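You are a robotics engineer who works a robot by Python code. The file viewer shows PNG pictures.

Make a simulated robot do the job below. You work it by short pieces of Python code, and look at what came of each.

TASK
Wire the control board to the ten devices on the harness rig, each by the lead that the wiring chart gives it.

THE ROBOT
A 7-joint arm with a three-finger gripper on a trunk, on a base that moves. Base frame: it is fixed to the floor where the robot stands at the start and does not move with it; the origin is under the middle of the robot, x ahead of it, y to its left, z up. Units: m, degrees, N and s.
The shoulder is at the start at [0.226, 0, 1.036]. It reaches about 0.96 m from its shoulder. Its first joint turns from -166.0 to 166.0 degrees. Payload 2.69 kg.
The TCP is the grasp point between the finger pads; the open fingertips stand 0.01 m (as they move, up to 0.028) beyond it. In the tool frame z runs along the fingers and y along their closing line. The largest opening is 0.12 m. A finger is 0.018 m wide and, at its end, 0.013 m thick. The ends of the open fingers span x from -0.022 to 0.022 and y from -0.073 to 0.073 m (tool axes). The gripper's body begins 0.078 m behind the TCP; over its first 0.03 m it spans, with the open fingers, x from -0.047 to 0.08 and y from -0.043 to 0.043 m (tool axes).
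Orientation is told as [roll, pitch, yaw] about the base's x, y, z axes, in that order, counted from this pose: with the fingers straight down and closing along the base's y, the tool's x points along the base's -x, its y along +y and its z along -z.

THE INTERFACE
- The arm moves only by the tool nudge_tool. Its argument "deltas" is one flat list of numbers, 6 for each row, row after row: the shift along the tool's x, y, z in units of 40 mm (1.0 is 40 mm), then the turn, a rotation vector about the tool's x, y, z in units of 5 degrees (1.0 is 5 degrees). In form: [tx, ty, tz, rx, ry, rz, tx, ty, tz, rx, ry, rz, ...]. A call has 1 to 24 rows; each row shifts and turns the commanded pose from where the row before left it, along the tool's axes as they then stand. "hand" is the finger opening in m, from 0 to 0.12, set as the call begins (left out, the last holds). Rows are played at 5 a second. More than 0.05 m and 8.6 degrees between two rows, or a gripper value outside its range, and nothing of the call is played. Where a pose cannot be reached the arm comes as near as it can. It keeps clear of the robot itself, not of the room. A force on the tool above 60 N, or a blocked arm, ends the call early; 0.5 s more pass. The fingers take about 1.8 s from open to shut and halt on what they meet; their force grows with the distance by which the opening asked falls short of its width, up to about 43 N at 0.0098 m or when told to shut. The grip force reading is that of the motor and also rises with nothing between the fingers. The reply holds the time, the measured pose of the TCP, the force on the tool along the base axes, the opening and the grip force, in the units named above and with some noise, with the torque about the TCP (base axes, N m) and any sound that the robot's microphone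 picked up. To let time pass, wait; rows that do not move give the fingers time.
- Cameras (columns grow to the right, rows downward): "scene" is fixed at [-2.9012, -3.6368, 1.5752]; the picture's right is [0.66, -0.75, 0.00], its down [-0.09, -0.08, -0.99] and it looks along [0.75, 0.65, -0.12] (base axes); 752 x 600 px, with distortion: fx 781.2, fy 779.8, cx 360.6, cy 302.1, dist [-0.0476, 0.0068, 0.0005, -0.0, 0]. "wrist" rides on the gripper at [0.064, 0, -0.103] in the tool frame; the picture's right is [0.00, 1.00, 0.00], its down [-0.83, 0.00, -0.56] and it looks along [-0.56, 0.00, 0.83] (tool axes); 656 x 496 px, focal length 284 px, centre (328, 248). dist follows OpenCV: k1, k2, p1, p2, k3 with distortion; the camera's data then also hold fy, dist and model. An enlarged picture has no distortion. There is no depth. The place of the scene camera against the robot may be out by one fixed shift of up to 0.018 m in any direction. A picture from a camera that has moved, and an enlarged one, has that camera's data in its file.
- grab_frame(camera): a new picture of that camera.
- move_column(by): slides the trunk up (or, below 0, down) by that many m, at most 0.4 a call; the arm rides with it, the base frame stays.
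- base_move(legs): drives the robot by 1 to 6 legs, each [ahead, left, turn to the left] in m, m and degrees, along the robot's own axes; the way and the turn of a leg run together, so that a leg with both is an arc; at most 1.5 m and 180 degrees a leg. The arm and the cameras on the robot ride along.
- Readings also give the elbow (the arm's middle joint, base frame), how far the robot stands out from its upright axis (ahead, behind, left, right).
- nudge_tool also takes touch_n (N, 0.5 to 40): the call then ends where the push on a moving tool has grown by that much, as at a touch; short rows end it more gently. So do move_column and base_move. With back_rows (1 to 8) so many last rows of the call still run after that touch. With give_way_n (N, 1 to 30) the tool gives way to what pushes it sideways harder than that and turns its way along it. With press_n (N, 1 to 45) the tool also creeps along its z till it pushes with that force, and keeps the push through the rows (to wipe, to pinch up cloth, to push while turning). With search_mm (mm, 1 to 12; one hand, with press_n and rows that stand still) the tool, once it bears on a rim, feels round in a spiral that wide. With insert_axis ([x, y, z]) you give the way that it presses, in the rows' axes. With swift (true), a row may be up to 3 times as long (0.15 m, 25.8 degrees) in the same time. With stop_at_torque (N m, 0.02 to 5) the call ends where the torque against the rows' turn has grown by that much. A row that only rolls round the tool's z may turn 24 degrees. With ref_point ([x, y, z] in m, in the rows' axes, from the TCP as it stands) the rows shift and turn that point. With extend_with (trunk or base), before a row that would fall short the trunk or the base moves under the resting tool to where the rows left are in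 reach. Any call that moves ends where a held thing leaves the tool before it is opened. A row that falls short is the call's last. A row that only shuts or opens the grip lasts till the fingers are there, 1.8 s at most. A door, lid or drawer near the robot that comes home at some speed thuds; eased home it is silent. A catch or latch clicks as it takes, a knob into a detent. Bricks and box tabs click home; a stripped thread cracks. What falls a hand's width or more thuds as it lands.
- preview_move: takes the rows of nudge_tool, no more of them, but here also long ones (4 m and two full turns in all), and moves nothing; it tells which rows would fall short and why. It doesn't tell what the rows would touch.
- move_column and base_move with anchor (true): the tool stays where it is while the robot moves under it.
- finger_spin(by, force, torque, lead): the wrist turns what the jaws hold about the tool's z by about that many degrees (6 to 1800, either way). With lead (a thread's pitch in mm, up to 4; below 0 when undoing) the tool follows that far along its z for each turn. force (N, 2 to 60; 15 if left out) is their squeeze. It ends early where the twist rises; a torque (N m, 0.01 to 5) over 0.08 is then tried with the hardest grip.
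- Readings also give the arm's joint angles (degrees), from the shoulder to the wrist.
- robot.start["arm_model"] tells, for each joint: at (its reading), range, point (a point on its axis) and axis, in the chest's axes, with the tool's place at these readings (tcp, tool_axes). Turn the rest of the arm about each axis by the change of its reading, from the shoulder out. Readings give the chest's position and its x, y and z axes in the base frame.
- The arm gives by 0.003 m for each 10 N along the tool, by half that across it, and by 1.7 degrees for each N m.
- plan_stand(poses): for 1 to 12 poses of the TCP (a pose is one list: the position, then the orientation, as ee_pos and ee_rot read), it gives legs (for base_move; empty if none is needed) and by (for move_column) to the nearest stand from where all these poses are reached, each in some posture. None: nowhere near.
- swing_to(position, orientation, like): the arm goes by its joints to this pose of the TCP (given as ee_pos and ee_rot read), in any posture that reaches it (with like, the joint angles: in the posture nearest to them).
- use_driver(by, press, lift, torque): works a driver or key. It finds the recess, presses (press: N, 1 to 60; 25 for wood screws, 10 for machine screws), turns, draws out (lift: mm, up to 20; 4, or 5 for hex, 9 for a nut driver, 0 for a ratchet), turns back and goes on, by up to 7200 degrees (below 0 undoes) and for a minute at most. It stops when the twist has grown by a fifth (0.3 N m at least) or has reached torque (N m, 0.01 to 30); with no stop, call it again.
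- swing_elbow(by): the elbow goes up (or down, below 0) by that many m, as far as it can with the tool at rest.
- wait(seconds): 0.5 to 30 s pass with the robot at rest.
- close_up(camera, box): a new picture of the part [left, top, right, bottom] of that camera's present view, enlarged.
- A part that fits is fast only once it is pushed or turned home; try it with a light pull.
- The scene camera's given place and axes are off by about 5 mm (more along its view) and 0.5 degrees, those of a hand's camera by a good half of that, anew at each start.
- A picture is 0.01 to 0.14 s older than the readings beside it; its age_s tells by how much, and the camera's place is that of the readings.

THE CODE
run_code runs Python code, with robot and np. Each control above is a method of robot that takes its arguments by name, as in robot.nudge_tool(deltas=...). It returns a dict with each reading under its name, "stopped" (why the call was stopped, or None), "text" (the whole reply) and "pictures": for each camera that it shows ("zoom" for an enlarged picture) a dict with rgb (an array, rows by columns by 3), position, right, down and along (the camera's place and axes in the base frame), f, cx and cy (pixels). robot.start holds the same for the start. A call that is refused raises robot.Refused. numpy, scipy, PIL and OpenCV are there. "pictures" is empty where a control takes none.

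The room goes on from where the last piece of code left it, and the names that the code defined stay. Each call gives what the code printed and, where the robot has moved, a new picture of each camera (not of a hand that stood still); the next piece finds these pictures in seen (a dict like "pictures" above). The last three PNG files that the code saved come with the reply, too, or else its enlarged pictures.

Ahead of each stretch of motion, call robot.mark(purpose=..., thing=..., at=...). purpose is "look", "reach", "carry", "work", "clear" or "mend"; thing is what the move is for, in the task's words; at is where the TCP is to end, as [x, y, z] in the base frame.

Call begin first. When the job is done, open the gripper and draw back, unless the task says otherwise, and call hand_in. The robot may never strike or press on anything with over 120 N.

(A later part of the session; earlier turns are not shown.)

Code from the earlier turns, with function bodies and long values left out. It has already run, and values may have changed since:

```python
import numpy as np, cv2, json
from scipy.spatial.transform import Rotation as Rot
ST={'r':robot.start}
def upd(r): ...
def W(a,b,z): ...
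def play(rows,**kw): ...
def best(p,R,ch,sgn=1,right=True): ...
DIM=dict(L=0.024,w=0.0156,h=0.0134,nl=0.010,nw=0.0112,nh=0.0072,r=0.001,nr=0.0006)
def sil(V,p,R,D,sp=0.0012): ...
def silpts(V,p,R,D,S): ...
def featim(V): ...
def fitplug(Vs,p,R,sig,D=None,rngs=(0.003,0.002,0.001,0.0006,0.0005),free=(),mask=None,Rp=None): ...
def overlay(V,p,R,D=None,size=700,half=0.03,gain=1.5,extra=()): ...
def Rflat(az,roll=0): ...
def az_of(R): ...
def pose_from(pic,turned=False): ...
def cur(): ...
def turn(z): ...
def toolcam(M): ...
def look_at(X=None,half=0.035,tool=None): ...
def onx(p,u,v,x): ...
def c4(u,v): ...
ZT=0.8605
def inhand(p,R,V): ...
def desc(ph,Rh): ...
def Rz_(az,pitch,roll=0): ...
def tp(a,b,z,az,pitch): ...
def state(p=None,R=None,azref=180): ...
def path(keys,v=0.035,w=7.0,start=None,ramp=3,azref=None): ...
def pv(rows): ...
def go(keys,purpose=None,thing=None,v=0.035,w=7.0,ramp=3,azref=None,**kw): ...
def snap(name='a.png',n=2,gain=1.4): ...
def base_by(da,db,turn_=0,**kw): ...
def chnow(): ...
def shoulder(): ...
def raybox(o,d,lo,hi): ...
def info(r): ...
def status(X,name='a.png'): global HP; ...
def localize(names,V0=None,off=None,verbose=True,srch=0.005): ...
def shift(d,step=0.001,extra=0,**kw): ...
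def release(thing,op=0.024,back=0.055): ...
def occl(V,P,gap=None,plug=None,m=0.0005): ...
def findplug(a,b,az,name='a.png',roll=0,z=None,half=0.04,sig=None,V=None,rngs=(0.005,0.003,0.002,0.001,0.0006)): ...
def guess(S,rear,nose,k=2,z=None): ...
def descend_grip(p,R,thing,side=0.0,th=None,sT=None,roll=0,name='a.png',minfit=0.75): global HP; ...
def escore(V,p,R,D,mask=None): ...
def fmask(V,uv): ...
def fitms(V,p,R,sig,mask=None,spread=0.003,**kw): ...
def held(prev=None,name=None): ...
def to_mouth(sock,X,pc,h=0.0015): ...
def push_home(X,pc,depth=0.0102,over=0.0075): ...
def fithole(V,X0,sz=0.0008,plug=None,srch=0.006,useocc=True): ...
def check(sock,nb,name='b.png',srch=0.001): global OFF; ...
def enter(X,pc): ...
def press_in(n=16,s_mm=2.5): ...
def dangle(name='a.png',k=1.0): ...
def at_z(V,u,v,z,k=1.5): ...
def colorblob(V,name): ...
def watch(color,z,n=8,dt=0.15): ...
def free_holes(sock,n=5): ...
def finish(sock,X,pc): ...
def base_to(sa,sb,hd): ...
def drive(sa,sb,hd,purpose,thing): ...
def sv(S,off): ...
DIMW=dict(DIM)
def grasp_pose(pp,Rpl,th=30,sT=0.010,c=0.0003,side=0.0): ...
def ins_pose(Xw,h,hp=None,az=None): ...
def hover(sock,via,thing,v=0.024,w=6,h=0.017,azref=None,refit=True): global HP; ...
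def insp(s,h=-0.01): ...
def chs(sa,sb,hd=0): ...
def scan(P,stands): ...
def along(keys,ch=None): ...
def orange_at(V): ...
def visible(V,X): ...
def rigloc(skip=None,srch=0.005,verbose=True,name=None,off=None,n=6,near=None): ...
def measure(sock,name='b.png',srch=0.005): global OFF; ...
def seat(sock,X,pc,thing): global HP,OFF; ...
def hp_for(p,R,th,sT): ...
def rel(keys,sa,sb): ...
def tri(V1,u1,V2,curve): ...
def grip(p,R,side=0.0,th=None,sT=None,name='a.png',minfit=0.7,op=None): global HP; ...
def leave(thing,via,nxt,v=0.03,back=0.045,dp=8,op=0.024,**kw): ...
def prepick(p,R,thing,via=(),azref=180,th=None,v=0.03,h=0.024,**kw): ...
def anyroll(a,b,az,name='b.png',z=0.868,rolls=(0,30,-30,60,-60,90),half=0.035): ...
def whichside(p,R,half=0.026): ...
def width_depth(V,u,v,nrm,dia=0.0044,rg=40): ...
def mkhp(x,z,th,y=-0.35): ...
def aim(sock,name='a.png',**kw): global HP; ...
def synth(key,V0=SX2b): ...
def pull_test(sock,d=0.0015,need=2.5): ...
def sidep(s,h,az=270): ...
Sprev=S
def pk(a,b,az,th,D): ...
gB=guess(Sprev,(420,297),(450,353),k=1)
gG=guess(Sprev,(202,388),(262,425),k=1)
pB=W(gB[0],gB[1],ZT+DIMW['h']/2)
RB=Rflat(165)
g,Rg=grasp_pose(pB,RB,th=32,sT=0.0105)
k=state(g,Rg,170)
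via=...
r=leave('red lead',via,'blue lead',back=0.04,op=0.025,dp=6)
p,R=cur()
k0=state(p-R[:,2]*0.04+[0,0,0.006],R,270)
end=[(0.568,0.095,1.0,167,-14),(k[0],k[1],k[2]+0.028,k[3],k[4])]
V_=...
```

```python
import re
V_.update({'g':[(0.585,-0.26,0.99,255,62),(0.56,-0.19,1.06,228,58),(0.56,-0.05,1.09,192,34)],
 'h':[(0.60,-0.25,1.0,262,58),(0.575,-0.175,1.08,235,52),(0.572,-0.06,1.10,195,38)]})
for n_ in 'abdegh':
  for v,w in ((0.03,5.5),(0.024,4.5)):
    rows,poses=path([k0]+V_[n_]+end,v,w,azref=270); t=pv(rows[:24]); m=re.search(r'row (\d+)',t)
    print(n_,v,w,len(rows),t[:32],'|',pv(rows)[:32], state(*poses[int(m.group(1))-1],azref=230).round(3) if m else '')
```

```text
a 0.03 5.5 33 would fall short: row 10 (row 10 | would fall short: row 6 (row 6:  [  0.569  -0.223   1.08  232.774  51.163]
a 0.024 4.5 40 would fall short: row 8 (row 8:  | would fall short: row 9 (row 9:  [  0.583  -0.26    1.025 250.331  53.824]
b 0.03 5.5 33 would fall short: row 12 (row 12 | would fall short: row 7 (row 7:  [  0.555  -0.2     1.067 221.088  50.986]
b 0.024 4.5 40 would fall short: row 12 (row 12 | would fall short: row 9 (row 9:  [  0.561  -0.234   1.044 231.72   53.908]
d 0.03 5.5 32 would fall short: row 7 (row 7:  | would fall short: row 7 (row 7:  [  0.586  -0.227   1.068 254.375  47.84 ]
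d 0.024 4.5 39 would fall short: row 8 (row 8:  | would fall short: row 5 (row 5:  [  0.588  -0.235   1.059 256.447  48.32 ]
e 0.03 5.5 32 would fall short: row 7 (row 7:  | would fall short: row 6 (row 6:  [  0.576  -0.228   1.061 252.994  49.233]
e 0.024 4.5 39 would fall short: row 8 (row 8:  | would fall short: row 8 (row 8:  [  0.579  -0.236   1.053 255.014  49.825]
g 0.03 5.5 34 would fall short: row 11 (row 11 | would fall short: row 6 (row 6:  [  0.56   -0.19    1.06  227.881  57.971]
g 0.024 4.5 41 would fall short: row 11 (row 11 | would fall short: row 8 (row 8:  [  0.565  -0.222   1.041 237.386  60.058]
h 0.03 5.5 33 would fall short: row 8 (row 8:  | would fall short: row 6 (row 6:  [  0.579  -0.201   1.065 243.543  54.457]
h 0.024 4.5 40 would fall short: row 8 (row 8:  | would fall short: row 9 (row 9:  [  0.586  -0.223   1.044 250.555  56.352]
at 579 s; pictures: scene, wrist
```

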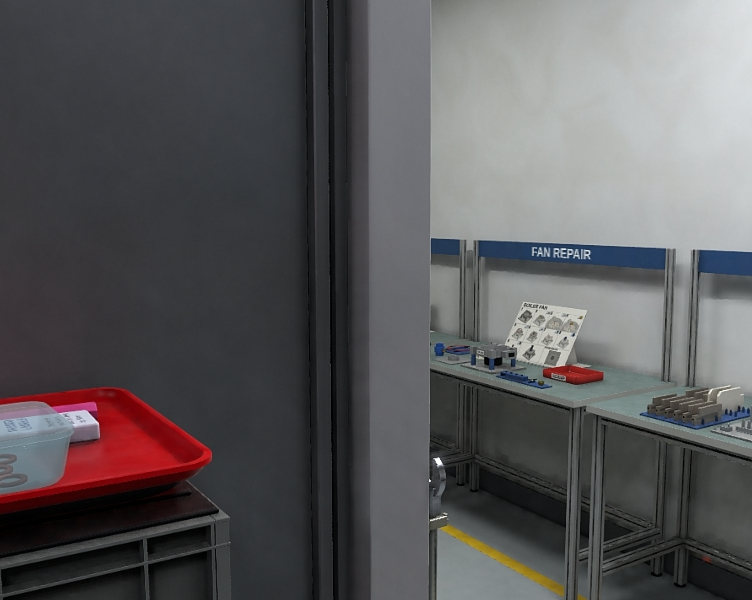

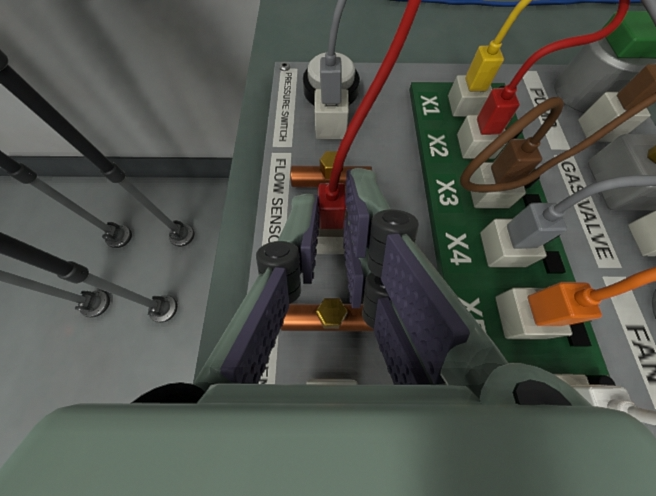

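```python
V2={'i':[(0.58,-0.255,0.965,245,54),(0.553,-0.205,0.98,215,48),(0.55,-0.10,0.99,190,36),(0.56,0.02,0.995,175,10)],
    'j':[(0.585,-0.255,0.965,245,50),(0.56,-0.205,0.985,215,42),(0.555,-0.10,1.0,190,28),(0.56,0.02,1.0,175,5)],
    'k':[(0.585,-0.27,0.97,240,52),(0.56,-0.24,1.0,205,44),(0.555,-0.12,1.02,185,28),(0.56,0.02,1.01,173,5)]}
end=[(0.57,0.10,0.965,167,-20),(k[0],k[1],k[2]+0.028,k[3],k[4])]
for n_,v_ in V2.items():
  for v,w in ((0.03,7),(0.03,5.5)):
    rows,poses=path([k0]+v_+end,v,w,azref=270); t=pv(rows[:24]); m=re.search(r'row (\d+)',t)
    print(n_,v,w,len(rows),t[:70],'|',pv(rows)[:32], state(*poses[int(m.group(1))-1],azref=230).round(3) if m else '')
```

```text
i 0.03 7 27 would fall short: row 11 (row 11: the arm would meet the robot's body; | would fall short: row 6 (row 6:  [  0.553  -0.2     0.981 212.981  47.395]
i 0.03 5.5 33 would fall short: row 13 (row 13: the arm would meet the robot's body; | would fall short: row 7 (row 7:  [  0.553  -0.205   0.98  215.027  48.008]
j 0.03 7 27 would fall short: row 11 (row 11: the arm would meet the robot's body; | would fall short: row 6 (row 6:  [  0.56   -0.207   0.984 215.904  42.329]
j 0.03 5.5 32 would fall short: row 13 (row 13: the arm would meet the robot's body; | would fall short: row 7 (row 7:  [  0.56   -0.208   0.984 216.064  42.386]
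k 0.03 7 29 would fall short: row 11 (row 11: the arm would meet the robot's body; | would fall short: row 6 (row 6:  [  0.565  -0.254   0.991 214.673  47.129]
k 0.03 5.5 33 would fall short: row 14 (row 14: the arm would meet the robot's body; | would fall short: row 7 (row 7:  [  0.562  -0.248   0.995 210.076  45.786]
at 579 s; pictures: scene, wrist
```

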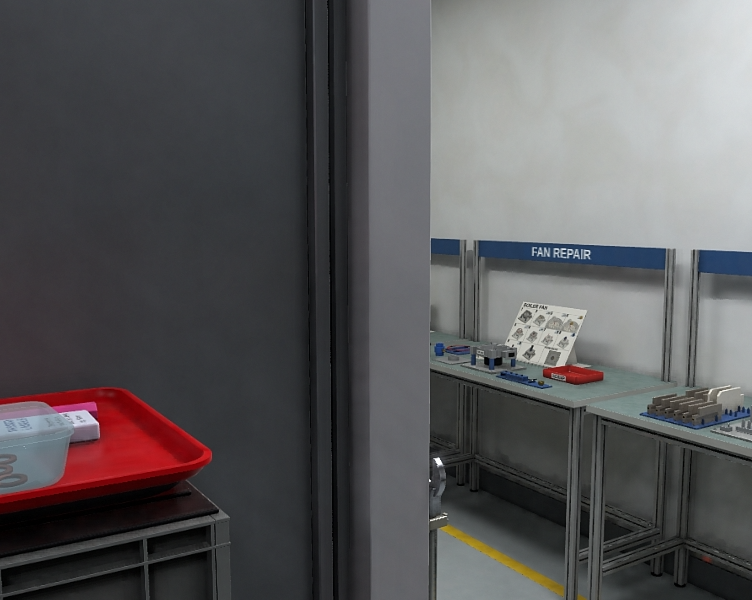

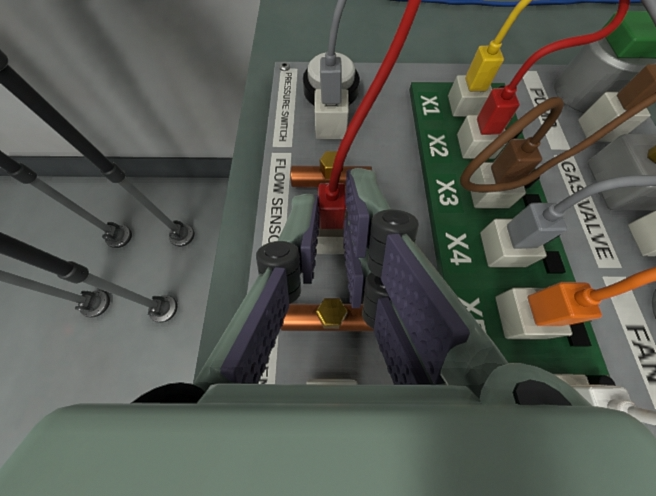

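```python
for st in [(0.2,-0.16),(0.17,-0.13)]:
    print(st); along([tuple(k0.round(3))]+V2['j']+end,chs(*st))
    along(V_['a'],chs(*st))
rows,poses=path([k0]+V2['j']+end,0.03,7,azref=270); print(robot.preview_move(deltas=rows[:24].ravel().tolist())['text'])
print(robot.start['arm_model'])
```

```text
(0.2, -0.16)
(np.float64(0.613), np.float64(-0.26), np.float64(0.945), np.float64(271.095), np.float64(55.391)) 26 [85, 85, -77, 98, -39, 89, -73]
(0.585, -0.255, 0.965, 245, 50) 27 [101, 86, -72, 120, -49, 72, -45]
(0.56, -0.205, 0.985, 215, 42) 4 [110, 104, -64, 143, -62, 52, 2]
(0.555, -0.1, 1.0, 190, 28) 6 [66, 104, -52, 141, -78, 92, 70]
(0.56, 0.02, 1.0, 175, 5) 8 [33, 105, -63, 115, -69, 107, 93]
(0.57, 0.1, 0.965, 167, -20) 11 [20, 101, -75, 93, -57, 104, 94]
(np.float64(0.5774269399085101), np.float64(0.11843669049637709), np.float64(0.9004582238131306), np.float64(165.0), np.float64(-31.999999999999993)) 16 [18, 97, -84, 86, -51, 98, 88]
(0.585, -0.26, 1.02, 252, 54) 31 [94, 82, -63, 112, -45, 83, -47]
(0.565, -0.18, 1.1, 220, 48) 14 [99, 98, -46, 133, -56, 67, 5]
(0.565, -0.03, 1.1, 186, 24) 2 [41, 108, -46, 121, -74, 113, 80]
(0.17, -0.13)
(np.float64(0.613), np.float64(-0.26), np.float64(0.945), np.float64(271.095), np.float64(55.391)) 23 [81, 87, -79, 87, -38, 92, -78]
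(0.585, -0.255, 0.965, 245, 50) 33 [95, 80, -68, 112, -54, 79, -46]
(0.56, -0.205, 0.985, 215, 42) 11 [105, 98, -66, 136, -66, 58, 0]
(0.555, -0.1, 1.0, 190, 28) 10 [71, 103, -55, 137, -80, 89, 62]
(0.56, 0.02, 1.0, 175, 5) 8 [37, 105, -64, 113, -70, 106, 86]
(0.57, 0.1, 0.965, 167, -20) 10 [23, 102, -76, 90, -57, 105, 88]
(np.float64(0.5774269399085101), np.float64(0.11843669049637709), np.float64(0.9004582238131306), np.float64(165.0), np.float64(-31.999999999999993)) 14 [20, 97, -85, 82, -51, 101, 82]
(0.585, -0.26, 1.02, 252, 54) 28 [90, 82, -62, 103, -47, 87, -50]
(0.565, -0.18, 1.1, 220, 48) 20 [93, 93, -48, 127, -62, 73, 3]
(0.565, -0.03, 1.1, 186, 24) 4 [46, 107, -47, 118, -77, 111, 72]
would fall short: row 11 (row 11: the arm would meet the robot's body; short by 0.017 m and 6.0 degrees; another posture of the arm reaches the last pose; with extend_with the robot looks for a place from which the rows are in reach)
{'at': [22.11, 95.69, -63.39, 109.23, 105.12, -112.85, 91.53], 'range': [[-164.0, 164.0], [-66.0, 124.0], [-147.0, 147.0], [2.0, 147.0], [-164.0, 164.0], [-115.0, 115.0], [-172.0, 172.0]], 'point': [[0.1, 0.0, 0.1], [0.1, 0.0, 0.0], [0.1996, -0.0404, 0.0107], [0.4423, -0.105, 0.0514], [0.4736, -0.0015, 0.1046], [0.4675, 0.224, 0.1997], [0.4675, 0.224, 0.1297]], 'axis': [[0.0, 0.0, -1.0], [-0.3764, -0.9265, 0.0], [0.9219, -0.3745, 0.0991], [-0.2507, -0.3817, 0.8897], [-0.0247, 0.9212, 0.3882], [0.9996, 0.0269, 0.0], [0.0, -0.0001, -1.0]], 'slides': [False, False, False, False, False, False, False], 'tcp': [0.4675, 0.2239, -0.0357], 'tool_axes': [[-1.0, -0.0002, 0.0], [-0.0002, 1.0, -0.0001], [0.0, -0.0001, -1.0]]}
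at 579 s; pictures: scene, wrist
```

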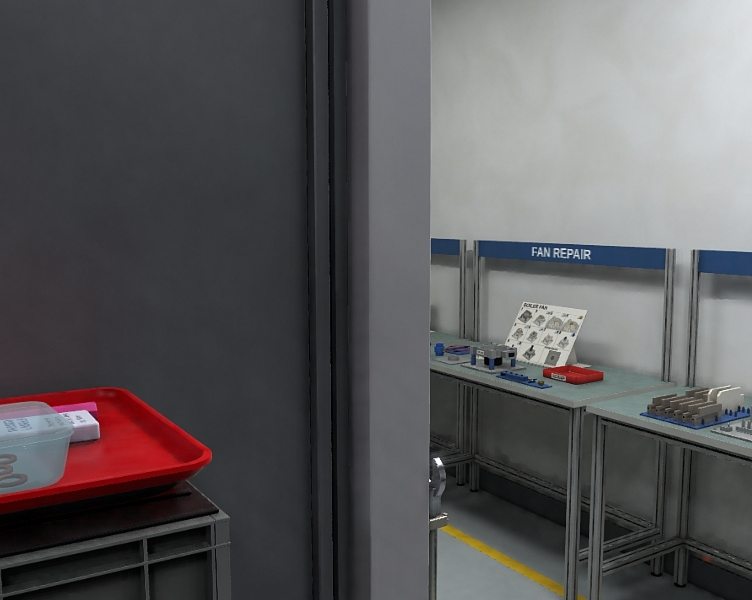

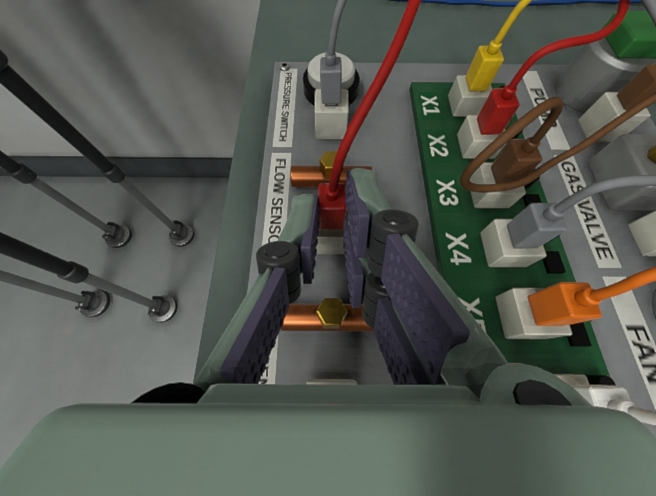

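```python
keys=[k0]+V2['j']+end
release('red lead',op=0.025)
rows,poses=path(keys,0.03,7,azref=270); print(pv(rows)[:60])
robot.mark(purpose='reach',thing='blue lead',at=g.round(4).tolist())
r=play(rows); print(len(rows),info(r),state().round(4),r['joint angles'])
AZ=180; S=snap('a.png',2)
```

```text
would fall short: row 5 (row 5: the arm would meet the robot
26 ({'time_s': 584.7, 'wrist_force': [0.7, -0.5, -0.2], 'moment': [-0.04, -0.02, 0.01], 'finger_gap': 0.0249, 'grip_force': 0.0}, []) [  0.5812  -0.2067   0.9684 225.0094  41.2227] [100.8, 112.7, -89.9, 100.0, -33.7, 60.3, -57.2]
at 585 s; pictures: scene, wrist, a.png
```

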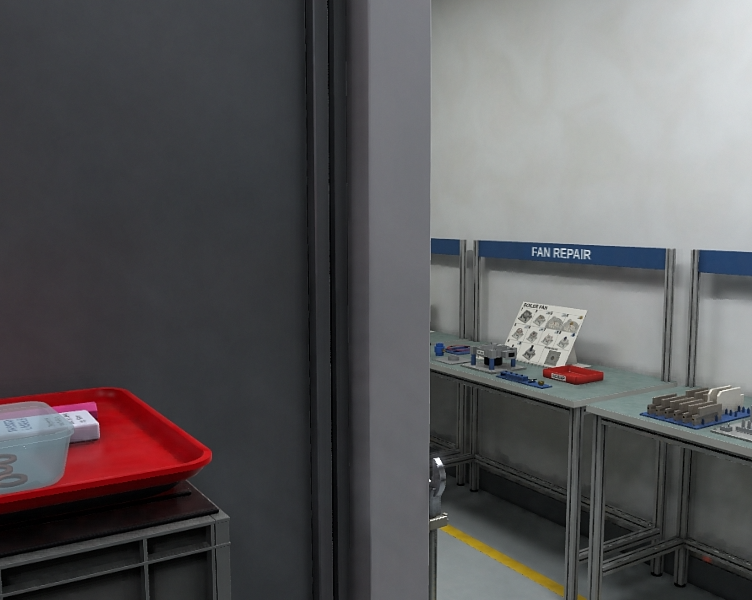

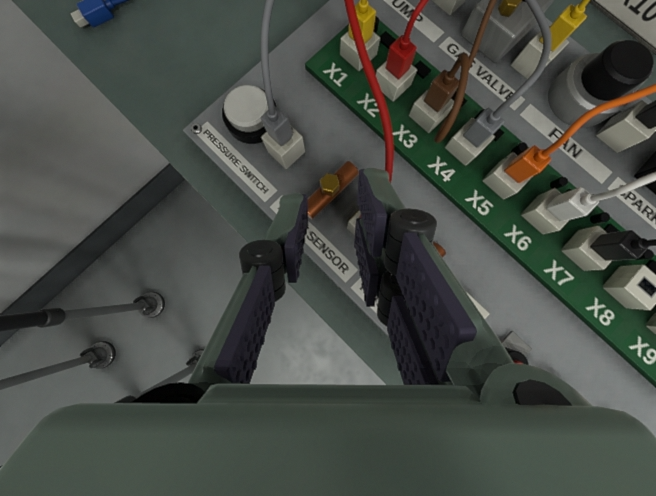

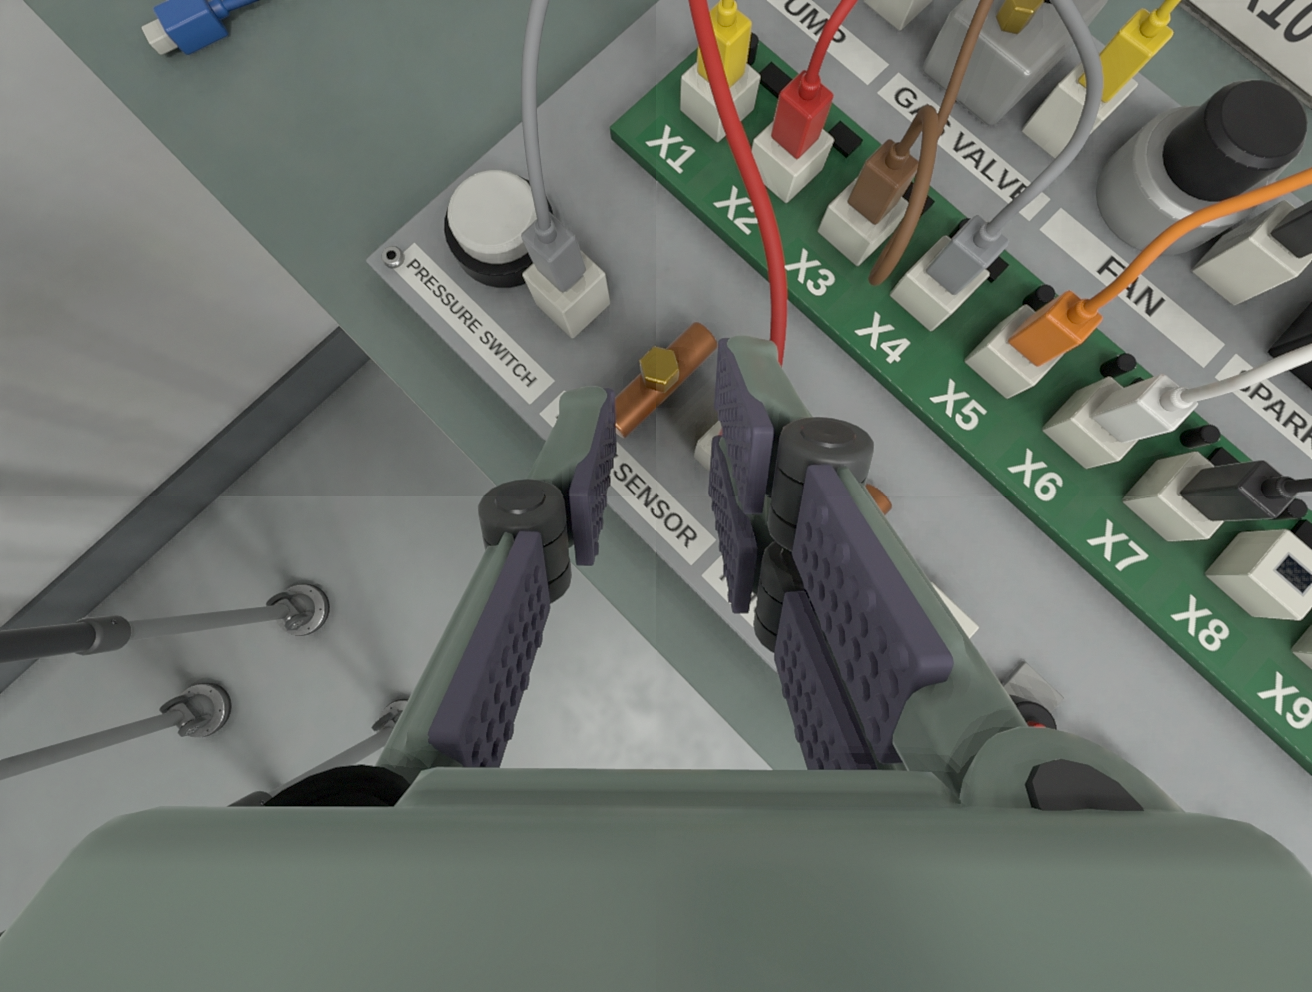

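```python
def play(rows,**kw):
    rows=np.asarray(rows); r=None
    for i in range(0,len(rows),24):
        p0,R0=cur(); r=upd(robot.nudge_tool(deltas=rows[i:i+24].ravel().tolist(),**kw))
        if r['stopped']: break
        if i+24<len(rows):
            for r_ in rows[i:i+24]: p0=p0+R0@r_[:3]*0.04; R0=R0@Rot.from_rotvec(np.radians(5*r_[3:])).as_matrix()
            if np.linalg.norm(cur()[0]-p0)>0.012: print('FELL SHORT',r['text'][-300:]); r['stopped']='short'; break
    return r
print(ST['r']['text'])
keys=[(0.555,-0.10,1.0,192,28),(0.56,0.02,1.0,175,5)]+end
rows,poses=path(keys,0.03,7,azref=225); print(len(rows),pv(rows))
```

```text
time_s: 584.7
ee_pos: [0.4728, -0.3855, 0.9905]
ee_rot: [-0.3, 41.2, -153.2]
wrist_force: [0.7, -0.5, -0.2]
moment: [-0.04, -0.02, 0.01]
finger_gap: 0.0249
grip_force: 0.0
joint angles: [100.8, 112.7, -89.9, 100.0, -33.7, 60.3, -57.2]
elbow: [0.0069, -0.3059, 1.1793]
joints allow a turn about the tool's z of: [0.0, -140.0]
trunk travel left (down, up): [-0.616, -0.003]
robot x, y, heading: [-0.076, 0.0743, -18.2]
stands out: [0.708, 0.306, 0.306, 0.433]
chest position: [0.0446, 0.0346, 1.0384]
chest axes: [[0.948, -0.3182, -0.0001], [0.3182, 0.948, 0.0001], [0.0, -0.0001, 1.0]]
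18 every row is in reach
at 585 s; pictures: scene, wrist
```

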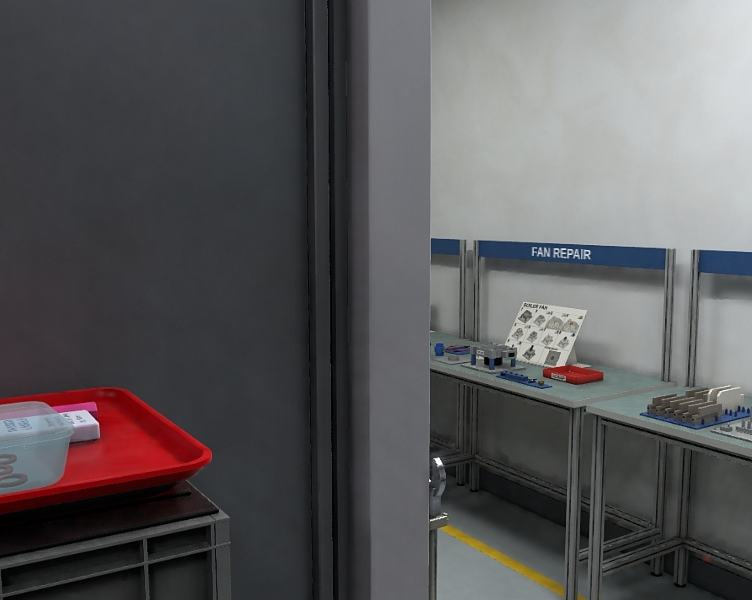

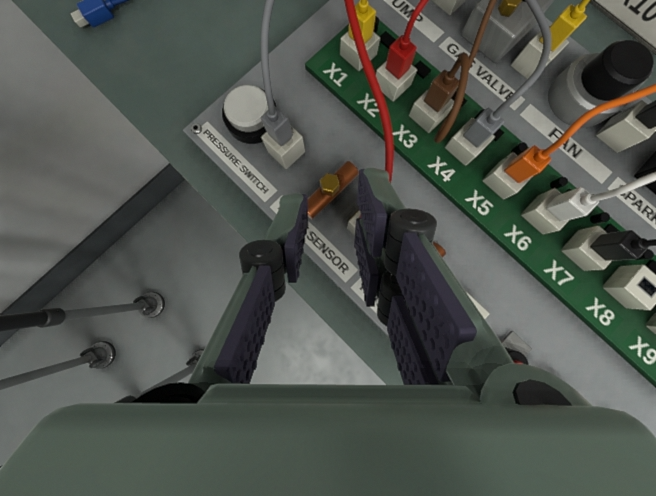

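```python
r=go(keys,'reach','blue lead',v=0.03,azref=225)
S=snap('a.png',2)
```

```text
18 rows; t 589.6 tip [  0.5763   0.1201   0.9045 165.1995 -32.0537] F [0.0, 0.3, -0.2] gap 0.0249 0.1 q [37.5, 105.0, -94.3, 81.9, -46.6, 104.3, 61.3]  []
at 590 s; pictures: scene, wrist, a.png
```

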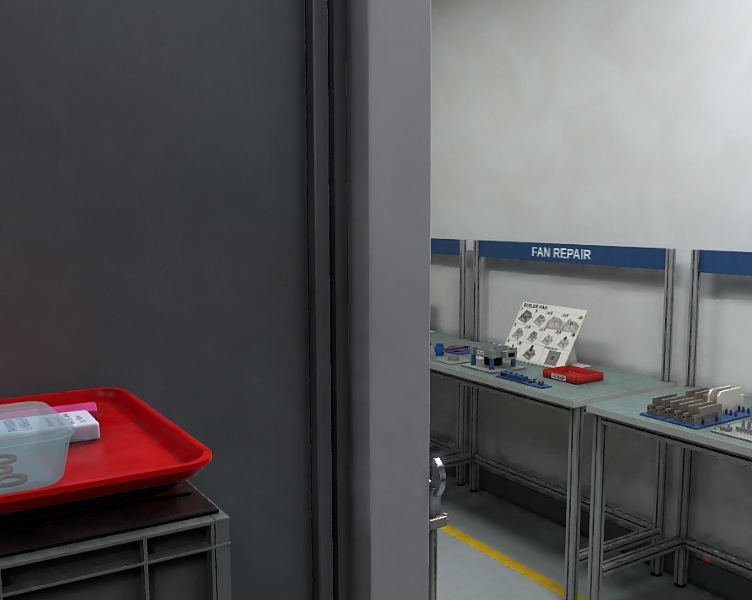

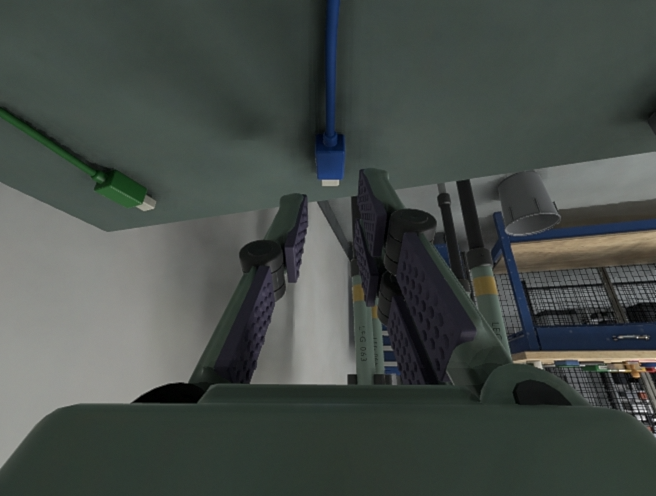

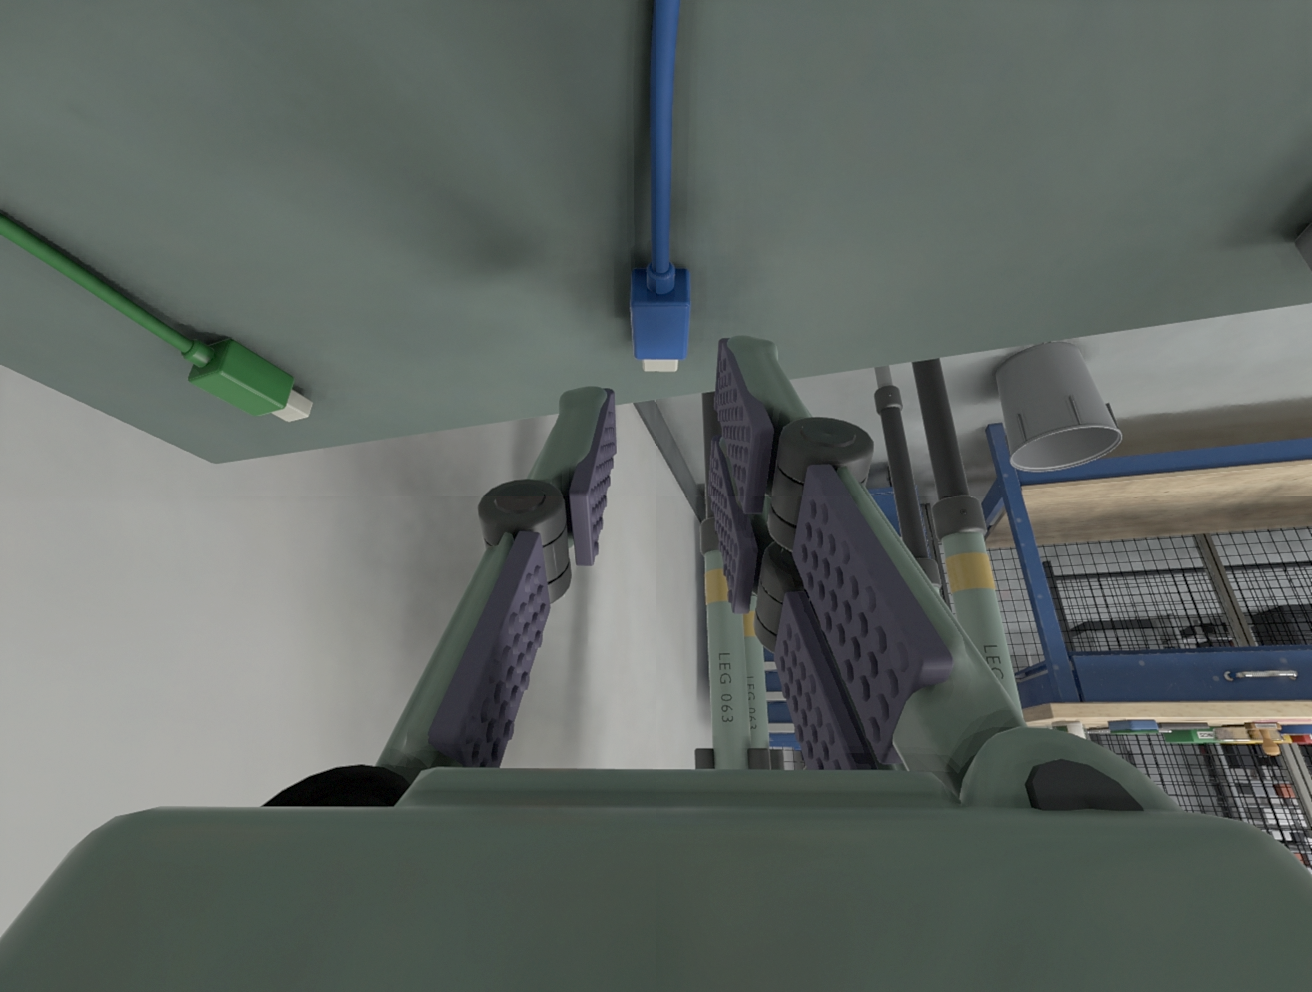

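```python
gG=guess(S,(208,360),(302,410),k=1); pGr,RGr,V=anyroll(*gG,name='c.png',rolls=(0,))
gB=guess(S,(660,283),(660,366),k=1); p_,R_,V=anyroll(*gB,name='b.png',rolls=(0,))
DIM.update(DIMW)
ok=grip(p_,Rflat(az_of(R_)),th=32,sT=0.0105); print(ok, state(), ST['r']['wrist_force'],ST['r']['joint angles'])
```

```text
plug [0.5916 0.2675 0.868 ] az -172.5 slope 0.2 roll 1.1 0.97 0.98
plug [0.589  0.1184 0.8698] az 165.7 slope 0.0 roll 0.3 0.96 0.95
to go [  1.9   1.3 -30.6] turn 0.6 fit 0.98 0.97 plug [0.5888 0.1185 0.8698] up [-0.01  0.    1.  ]
 F [-0.08, -0.4, 2.19]
left: along 1.1 across -0.1 z -0.4 1.0 0.93 {'pos': [10.9, -0.0, 27.6], 'theta': np.float64(31.8), 'yaw': np.float64(0.6), 'roll': np.float64(-0.5)}
({'time_s': 592.8, 'wrist_force': [0.0, 0.5, 0.6], 'mean force': [-0.22, 0.0, 0.95], 'moment': [-0.02, 0.01, -0.03], 'finger_gap': 0.0158, 'grip_force': 42.2}, [])
in hand {'pos': [10.9, -0.4, 27.3], 'theta': np.float64(31.6), 'yaw': np.float64(1.0), 'roll': np.float64(-1.0)} 0.92 0.81
True [  0.57870494   0.12067479   0.87275632 165.61647789 -32.01784543] [0.0, 0.5, 0.6] [36.9, 102.7, -96.2, 82.2, -49.0, 102.3, 60.2]
at 593 s; pictures: scene, wrist, c.png, b.png, a.png
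```

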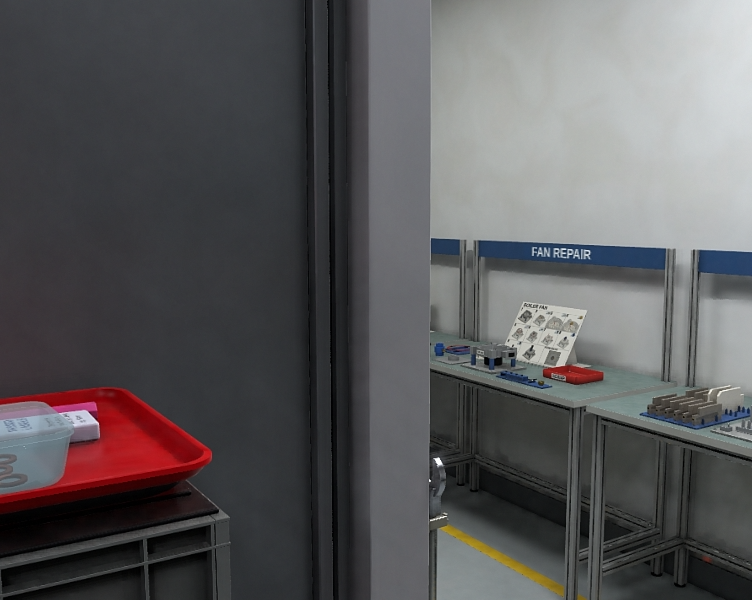

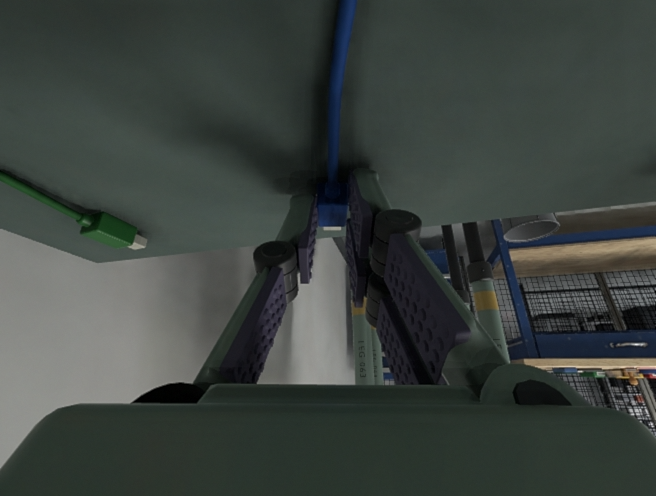

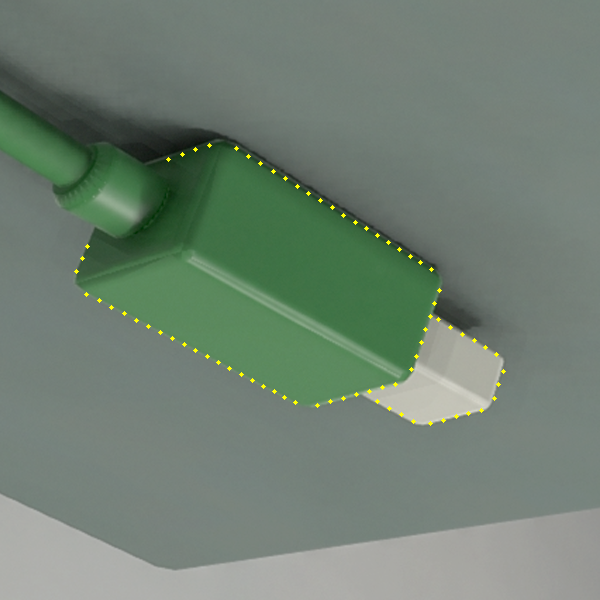

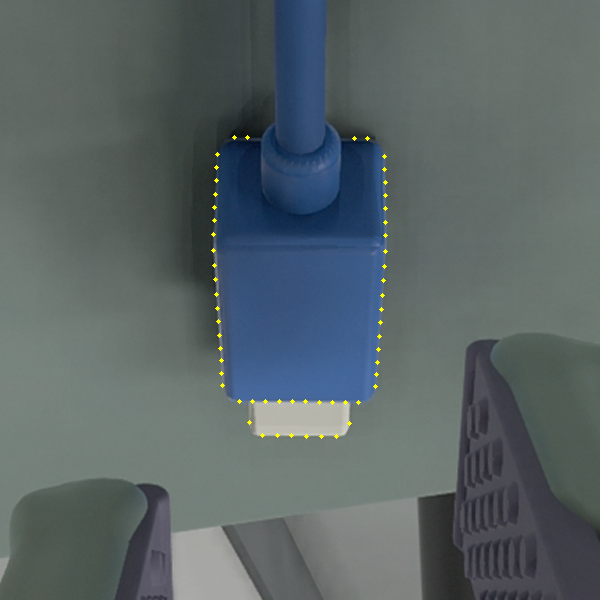

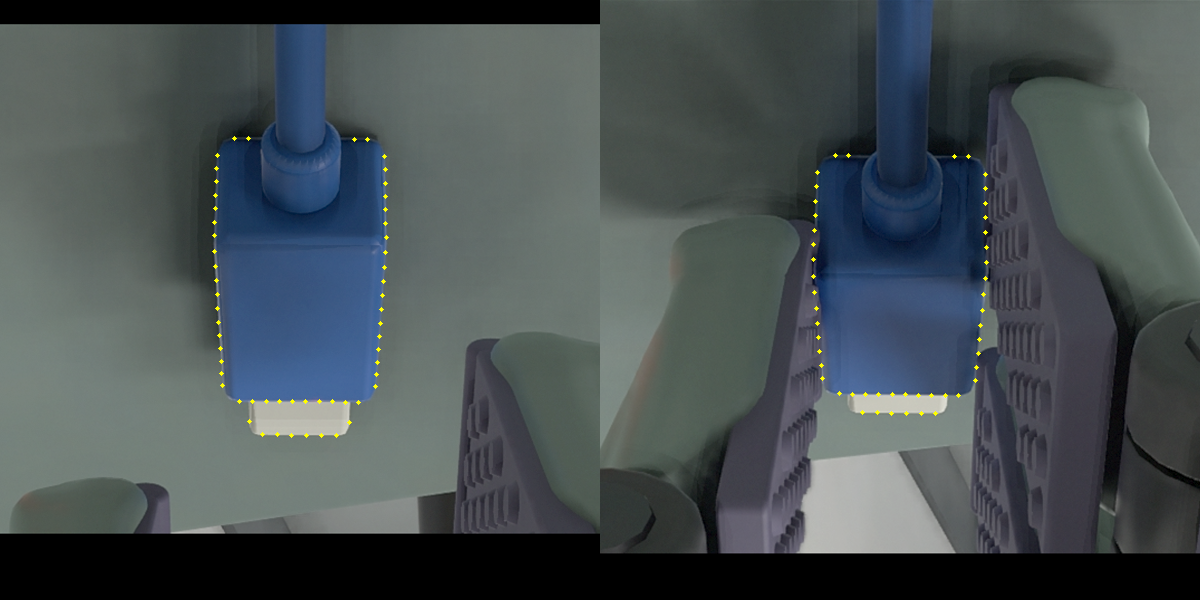

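```python
K1=[(0.585,0.12,0.91,167,-22),(0.62,0.12,1.02,172,15),(0.655,0.115,1.16,178,48),(0.63,0.11,1.30,180,62),(0.50,0.10,1.47,180,66)]
along(K1)
rows,poses=path(K1,0.035,7,azref=170); print(len(rows),pv(rows))
ch=chs(0.2,-0.16)
K2=[(0.57,-0.11,1.47,180,66),(0.575,-0.3,1.45,180,64),(0.60,-0.5,1.40,180,62),(0.65,-0.70,1.31,180,60),(0.67,-0.76,1.22,180,60),(0.67,-0.64,1.12,180,58),(0.69,-0.5,1.06,180,58),(0.712,-0.44,1.0,181,58)]
along(K2,ch)
```

```text
(0.585, 0.12, 0.91, 167, -22) 9 [40, 101, -84, 89, -59, 106, 67]
(0.62, 0.12, 1.02, 172, 15) 8 [43, 103, -63, 106, -85, 107, 72]
(0.655, 0.115, 1.16, 178, 48) 8 [46, 105, -50, 114, -106, 103, 66]
(0.63, 0.11, 1.3, 180, 62) 3 [42, 110, -36, 110, -113, 109, 57]
(0.5, 0.1, 1.47, 180, 66) -15 [33, 128, -17, 91, -116, 128, 46]
24 would fall short: row 22, 23, 24 (row 22: joint 2, 6 at its end (1 is at the shoulder); short by 0.03 m and 0.0 degrees; another posture of the arm reaches the last pose; with extend_with the robot looks for a place from which the rows are in reach)
(0.57, -0.11, 1.47, 180, 66) -15 [34, 128, -17, 90, -116, 127, 46]
(0.575, -0.3, 1.45, 180, 64) -3 [62, 116, -8, 89, -103, 117, 29]
(0.6, -0.5, 1.4, 180, 62) 6 [74, 106, -10, 74, -103, 109, 3]
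(0.65, -0.7, 1.31, 180, 60) 4 [68, 109, -2, 33, -124, 100, -36]
(0.67, -0.76, 1.22, 180, 60) 8 [69, 105, -2, 23, -124, 92, -47]
(0.67, -0.64, 1.12, 180, 58) 32 [91, 81, -40, 83, -93, 81, -14]
(0.69, -0.5, 1.06, 180, 58) 35 [97, 77, -54, 112, -99, 71, 9]
(0.712, -0.44, 1.0, 181, 58) 26 [102, 86, -71, 121, -102, 53, 21]
at 593 s; pictures: scene, wrist
```

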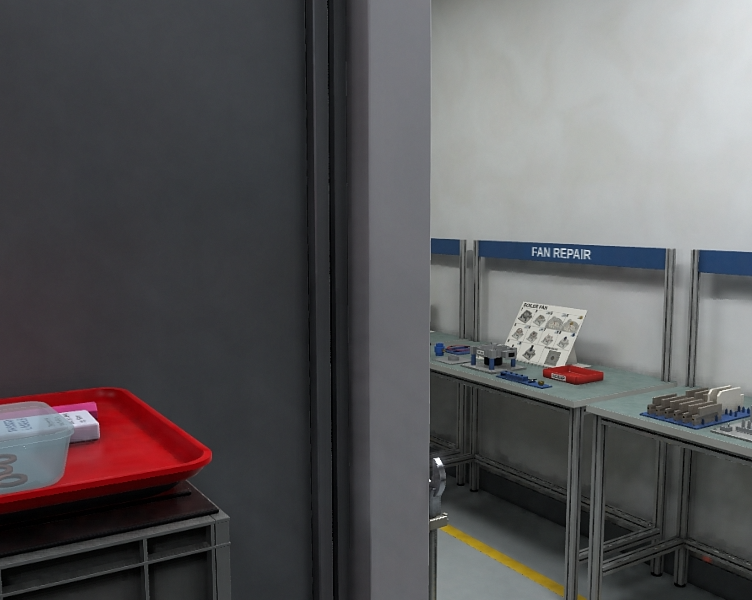

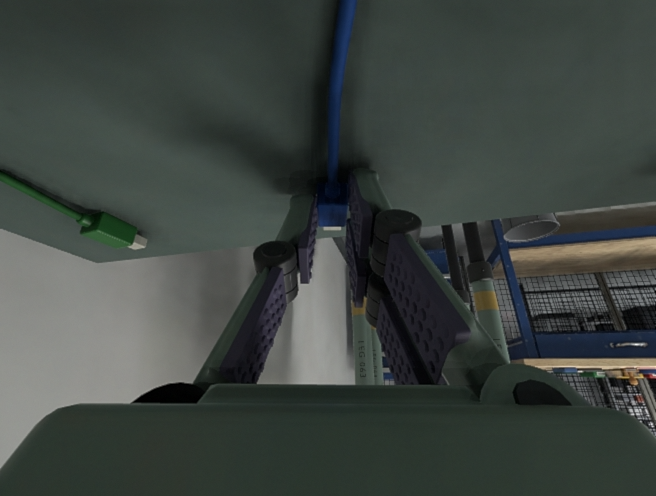

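```python
for st in [(0.132,0.046),(0.2,-0.16),(0.12,-0.16),(0.15,-0.12)]:
    ch=chs(*st); print('stand',st)
    for (a,z,pt) in [(0.52,1.31,62),(0.52,1.31,70),(0.50,1.30,70)]:
        out=[]
        for b in (0.25,0.1,0,-0.1,-0.2,-0.3,-0.4):
            m=[(round(float(best(*tp(a,b,z,az,pt),ch)[0])),az) for az in (150,180,210)]
            out.append((b,[x[0] for x in m]))
        print('  ',(a,z,pt),out)
```

```text
stand (0.132, 0.046)
   (0.52, 1.31, 62) [(0.25, [-5, -10, 5]), (0.1, [-9, -2, 11]), (0, [-10, 6, 16]), (-0.1, [-2, 12, 18]), (-0.2, [6, 16, 18]), (-0.3, [12, 18, 14]), (-0.4, [15, 17, 3])]
   (0.52, 1.31, 70) [(0.25, [3, -9, 8]), (0.1, [-2, 0, 17]), (0, [-9, 9, 22]), (-0.1, [1, 16, 25]), (-0.2, [10, 22, 24]), (-0.3, [17, 24, 20]), (-0.4, [21, 23, 10])]
   (0.5, 1.3, 70) [(0.25, [2, -10, 8]), (0.1, [1, -1, 17]), (0, [-9, 9, 23]), (-0.1, [0, 18, 25]), (-0.2, [10, 23, 25]), (-0.3, [17, 25, 21]), (-0.4, [22, 24, 12])]
stand (0.2, -0.16)
   (0.52, 1.31, 62) [(0.25, [-9, -2, -3]), (0.1, [-3, -11, -3]), (0, [-3, -13, 3]), (-0.1, [-3, -7, 9]), (-0.2, [-13, 3, 15]), (-0.3, [-3, 11, 18]), (-0.4, [6, 16, 19])]
   (0.52, 1.31, 70) [(0.25, [-1, 5, -1]), (0.1, [2, 0, 0]), (0, [5, -7, 6]), (-0.1, [5, -5, 13]), (-0.2, [-6, 6, 20]), (-0.3, [0, 16, 24]), (-0.4, [10, 22, 24])]
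   (0.5, 1.3, 70) [(0.25, [-2, 4, -3]), (0.1, [5, 0, -1]), (0, [9, -3, 5]), (-0.1, [9, -5, 14]), (-0.2, [-2, 7, 22]), (-0.3, [0, 17, 26]), (-0.4, [10, 23, 25])]
stand (0.12, -0.16)
   (0.52, 1.31, 62) [(0.25, [-4, -1, 2]), (0.1, [-4, -10, 4]), (0, [-4, -8, 7]), (-0.1, [-8, -2, 11]), (-0.2, [-10, 6, 16]), (-0.3, [-2, 12, 18]), (-0.4, [5, 16, 18])]
   (0.52, 1.31, 70) [(0.25, [0, 5, 6]), (0.1, [4, -3, 8]), (0, [3, -6, 12]), (-0.1, [-1, 0, 17]), (-0.2, [-9, 9, 22]), (-0.3, [1, 16, 25]), (-0.4, [9, 22, 24])]
   (0.5, 1.3, 70) [(0.25, [1, 4, 4]), (0.1, [3, -5, 6]), (0, [3, -7, 11]), (-0.1, [-2, 0, 17]), (-0.2, [-9, 9, 22]), (-0.3, [0, 18, 25]), (-0.4, [9, 23, 25])]
stand (0.15, -0.12)
   (0.52, 1.31, 62) [(0.25, [-7, -3, 1]), (0.1, [-5, -12, 3]), (0, [-5, -7, 8]), (-0.1, [-13, 0, 13]), (-0.2, [-8, 7, 17]), (-0.3, [0, 13, 18]), (-0.4, [8, 18, 17])]
   (0.52, 1.31, 70) [(0.25, [0, 4, 4]), (0.1, [3, -7, 6]), (0, [3, -6, 12]), (-0.1, [-2, 3, 18]), (-0.2, [-7, 11, 23]), (-0.3, [3, 19, 25]), (-0.4, [12, 23, 23])]
   (0.5, 1.3, 70) [(0.25, [-2, 3, 1]), (0.1, [3, -4, 6]), (0, [2, -8, 11]), (-0.1, [-3, 2, 19]), (-0.2, [-7, 12, 24]), (-0.3, [5, 20, 26]), (-0.4, [13, 25, 24])]
at 593 s; pictures: none, as the robot has not moved
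```

```python
K1=[(0.585,0.12,0.91,167,-22),(0.62,0.12,1.02,174,15),(0.66,0.115,1.15,186,46),(0.65,0.11,1.25,198,59),(0.56,0.08,1.305,208,62),(0.505,-0.03,1.32,210,62),(0.505,-0.18,1.33,205,62),(0.515,-0.31,1.345,196,62)]
along(K1)
rows,poses=path(K1,0.028,6,ramp=5,azref=170); print(len(rows),pv(rows))
r=go(K1,'carry','blue lead',v=0.028,w=6,ramp=5,azref=170)
S=snap('a.png',2); print(ST['r']['finger_gap'])
```

```text
(0.585, 0.12, 0.91, 167, -22) 9 [40, 101, -84, 89, -59, 106, 67]
(0.62, 0.12, 1.02, 174, 15) 8 [43, 103, -63, 106, -84, 107, 70]
(0.66, 0.115, 1.15, 186, 46) 12 [47, 101, -49, 114, -103, 100, 57]
(0.65, 0.11, 1.25, 198, 59) 15 [44, 96, -33, 112, -108, 100, 40]
(0.56, 0.08, 1.305, 208, 62) 14 [55, 99, -21, 113, -89, 98, 35]
(0.505, -0.03, 1.32, 210, 62) 16 [73, 97, -16, 108, -72, 95, 20]
(0.505, -0.18, 1.33, 205, 62) 16 [85, 97, -20, 92, -69, 96, 1]
(0.515, -0.31, 1.345, 196, 62) 13 [84, 100, -18, 72, -79, 102, -11]
40 every row is in reach
40 rows; t 602.3 tip [  0.5175  -0.3097   1.341  195.9301  61.8268] F [0.5, -0.3, -0.4] gap 0.0158 42.6 q [85.7, 100.4, -21.4, 72.6, -76.4, 99.4, -11.8]  []
0.0158
at 604 s; pictures: scene, wrist, a.png
```

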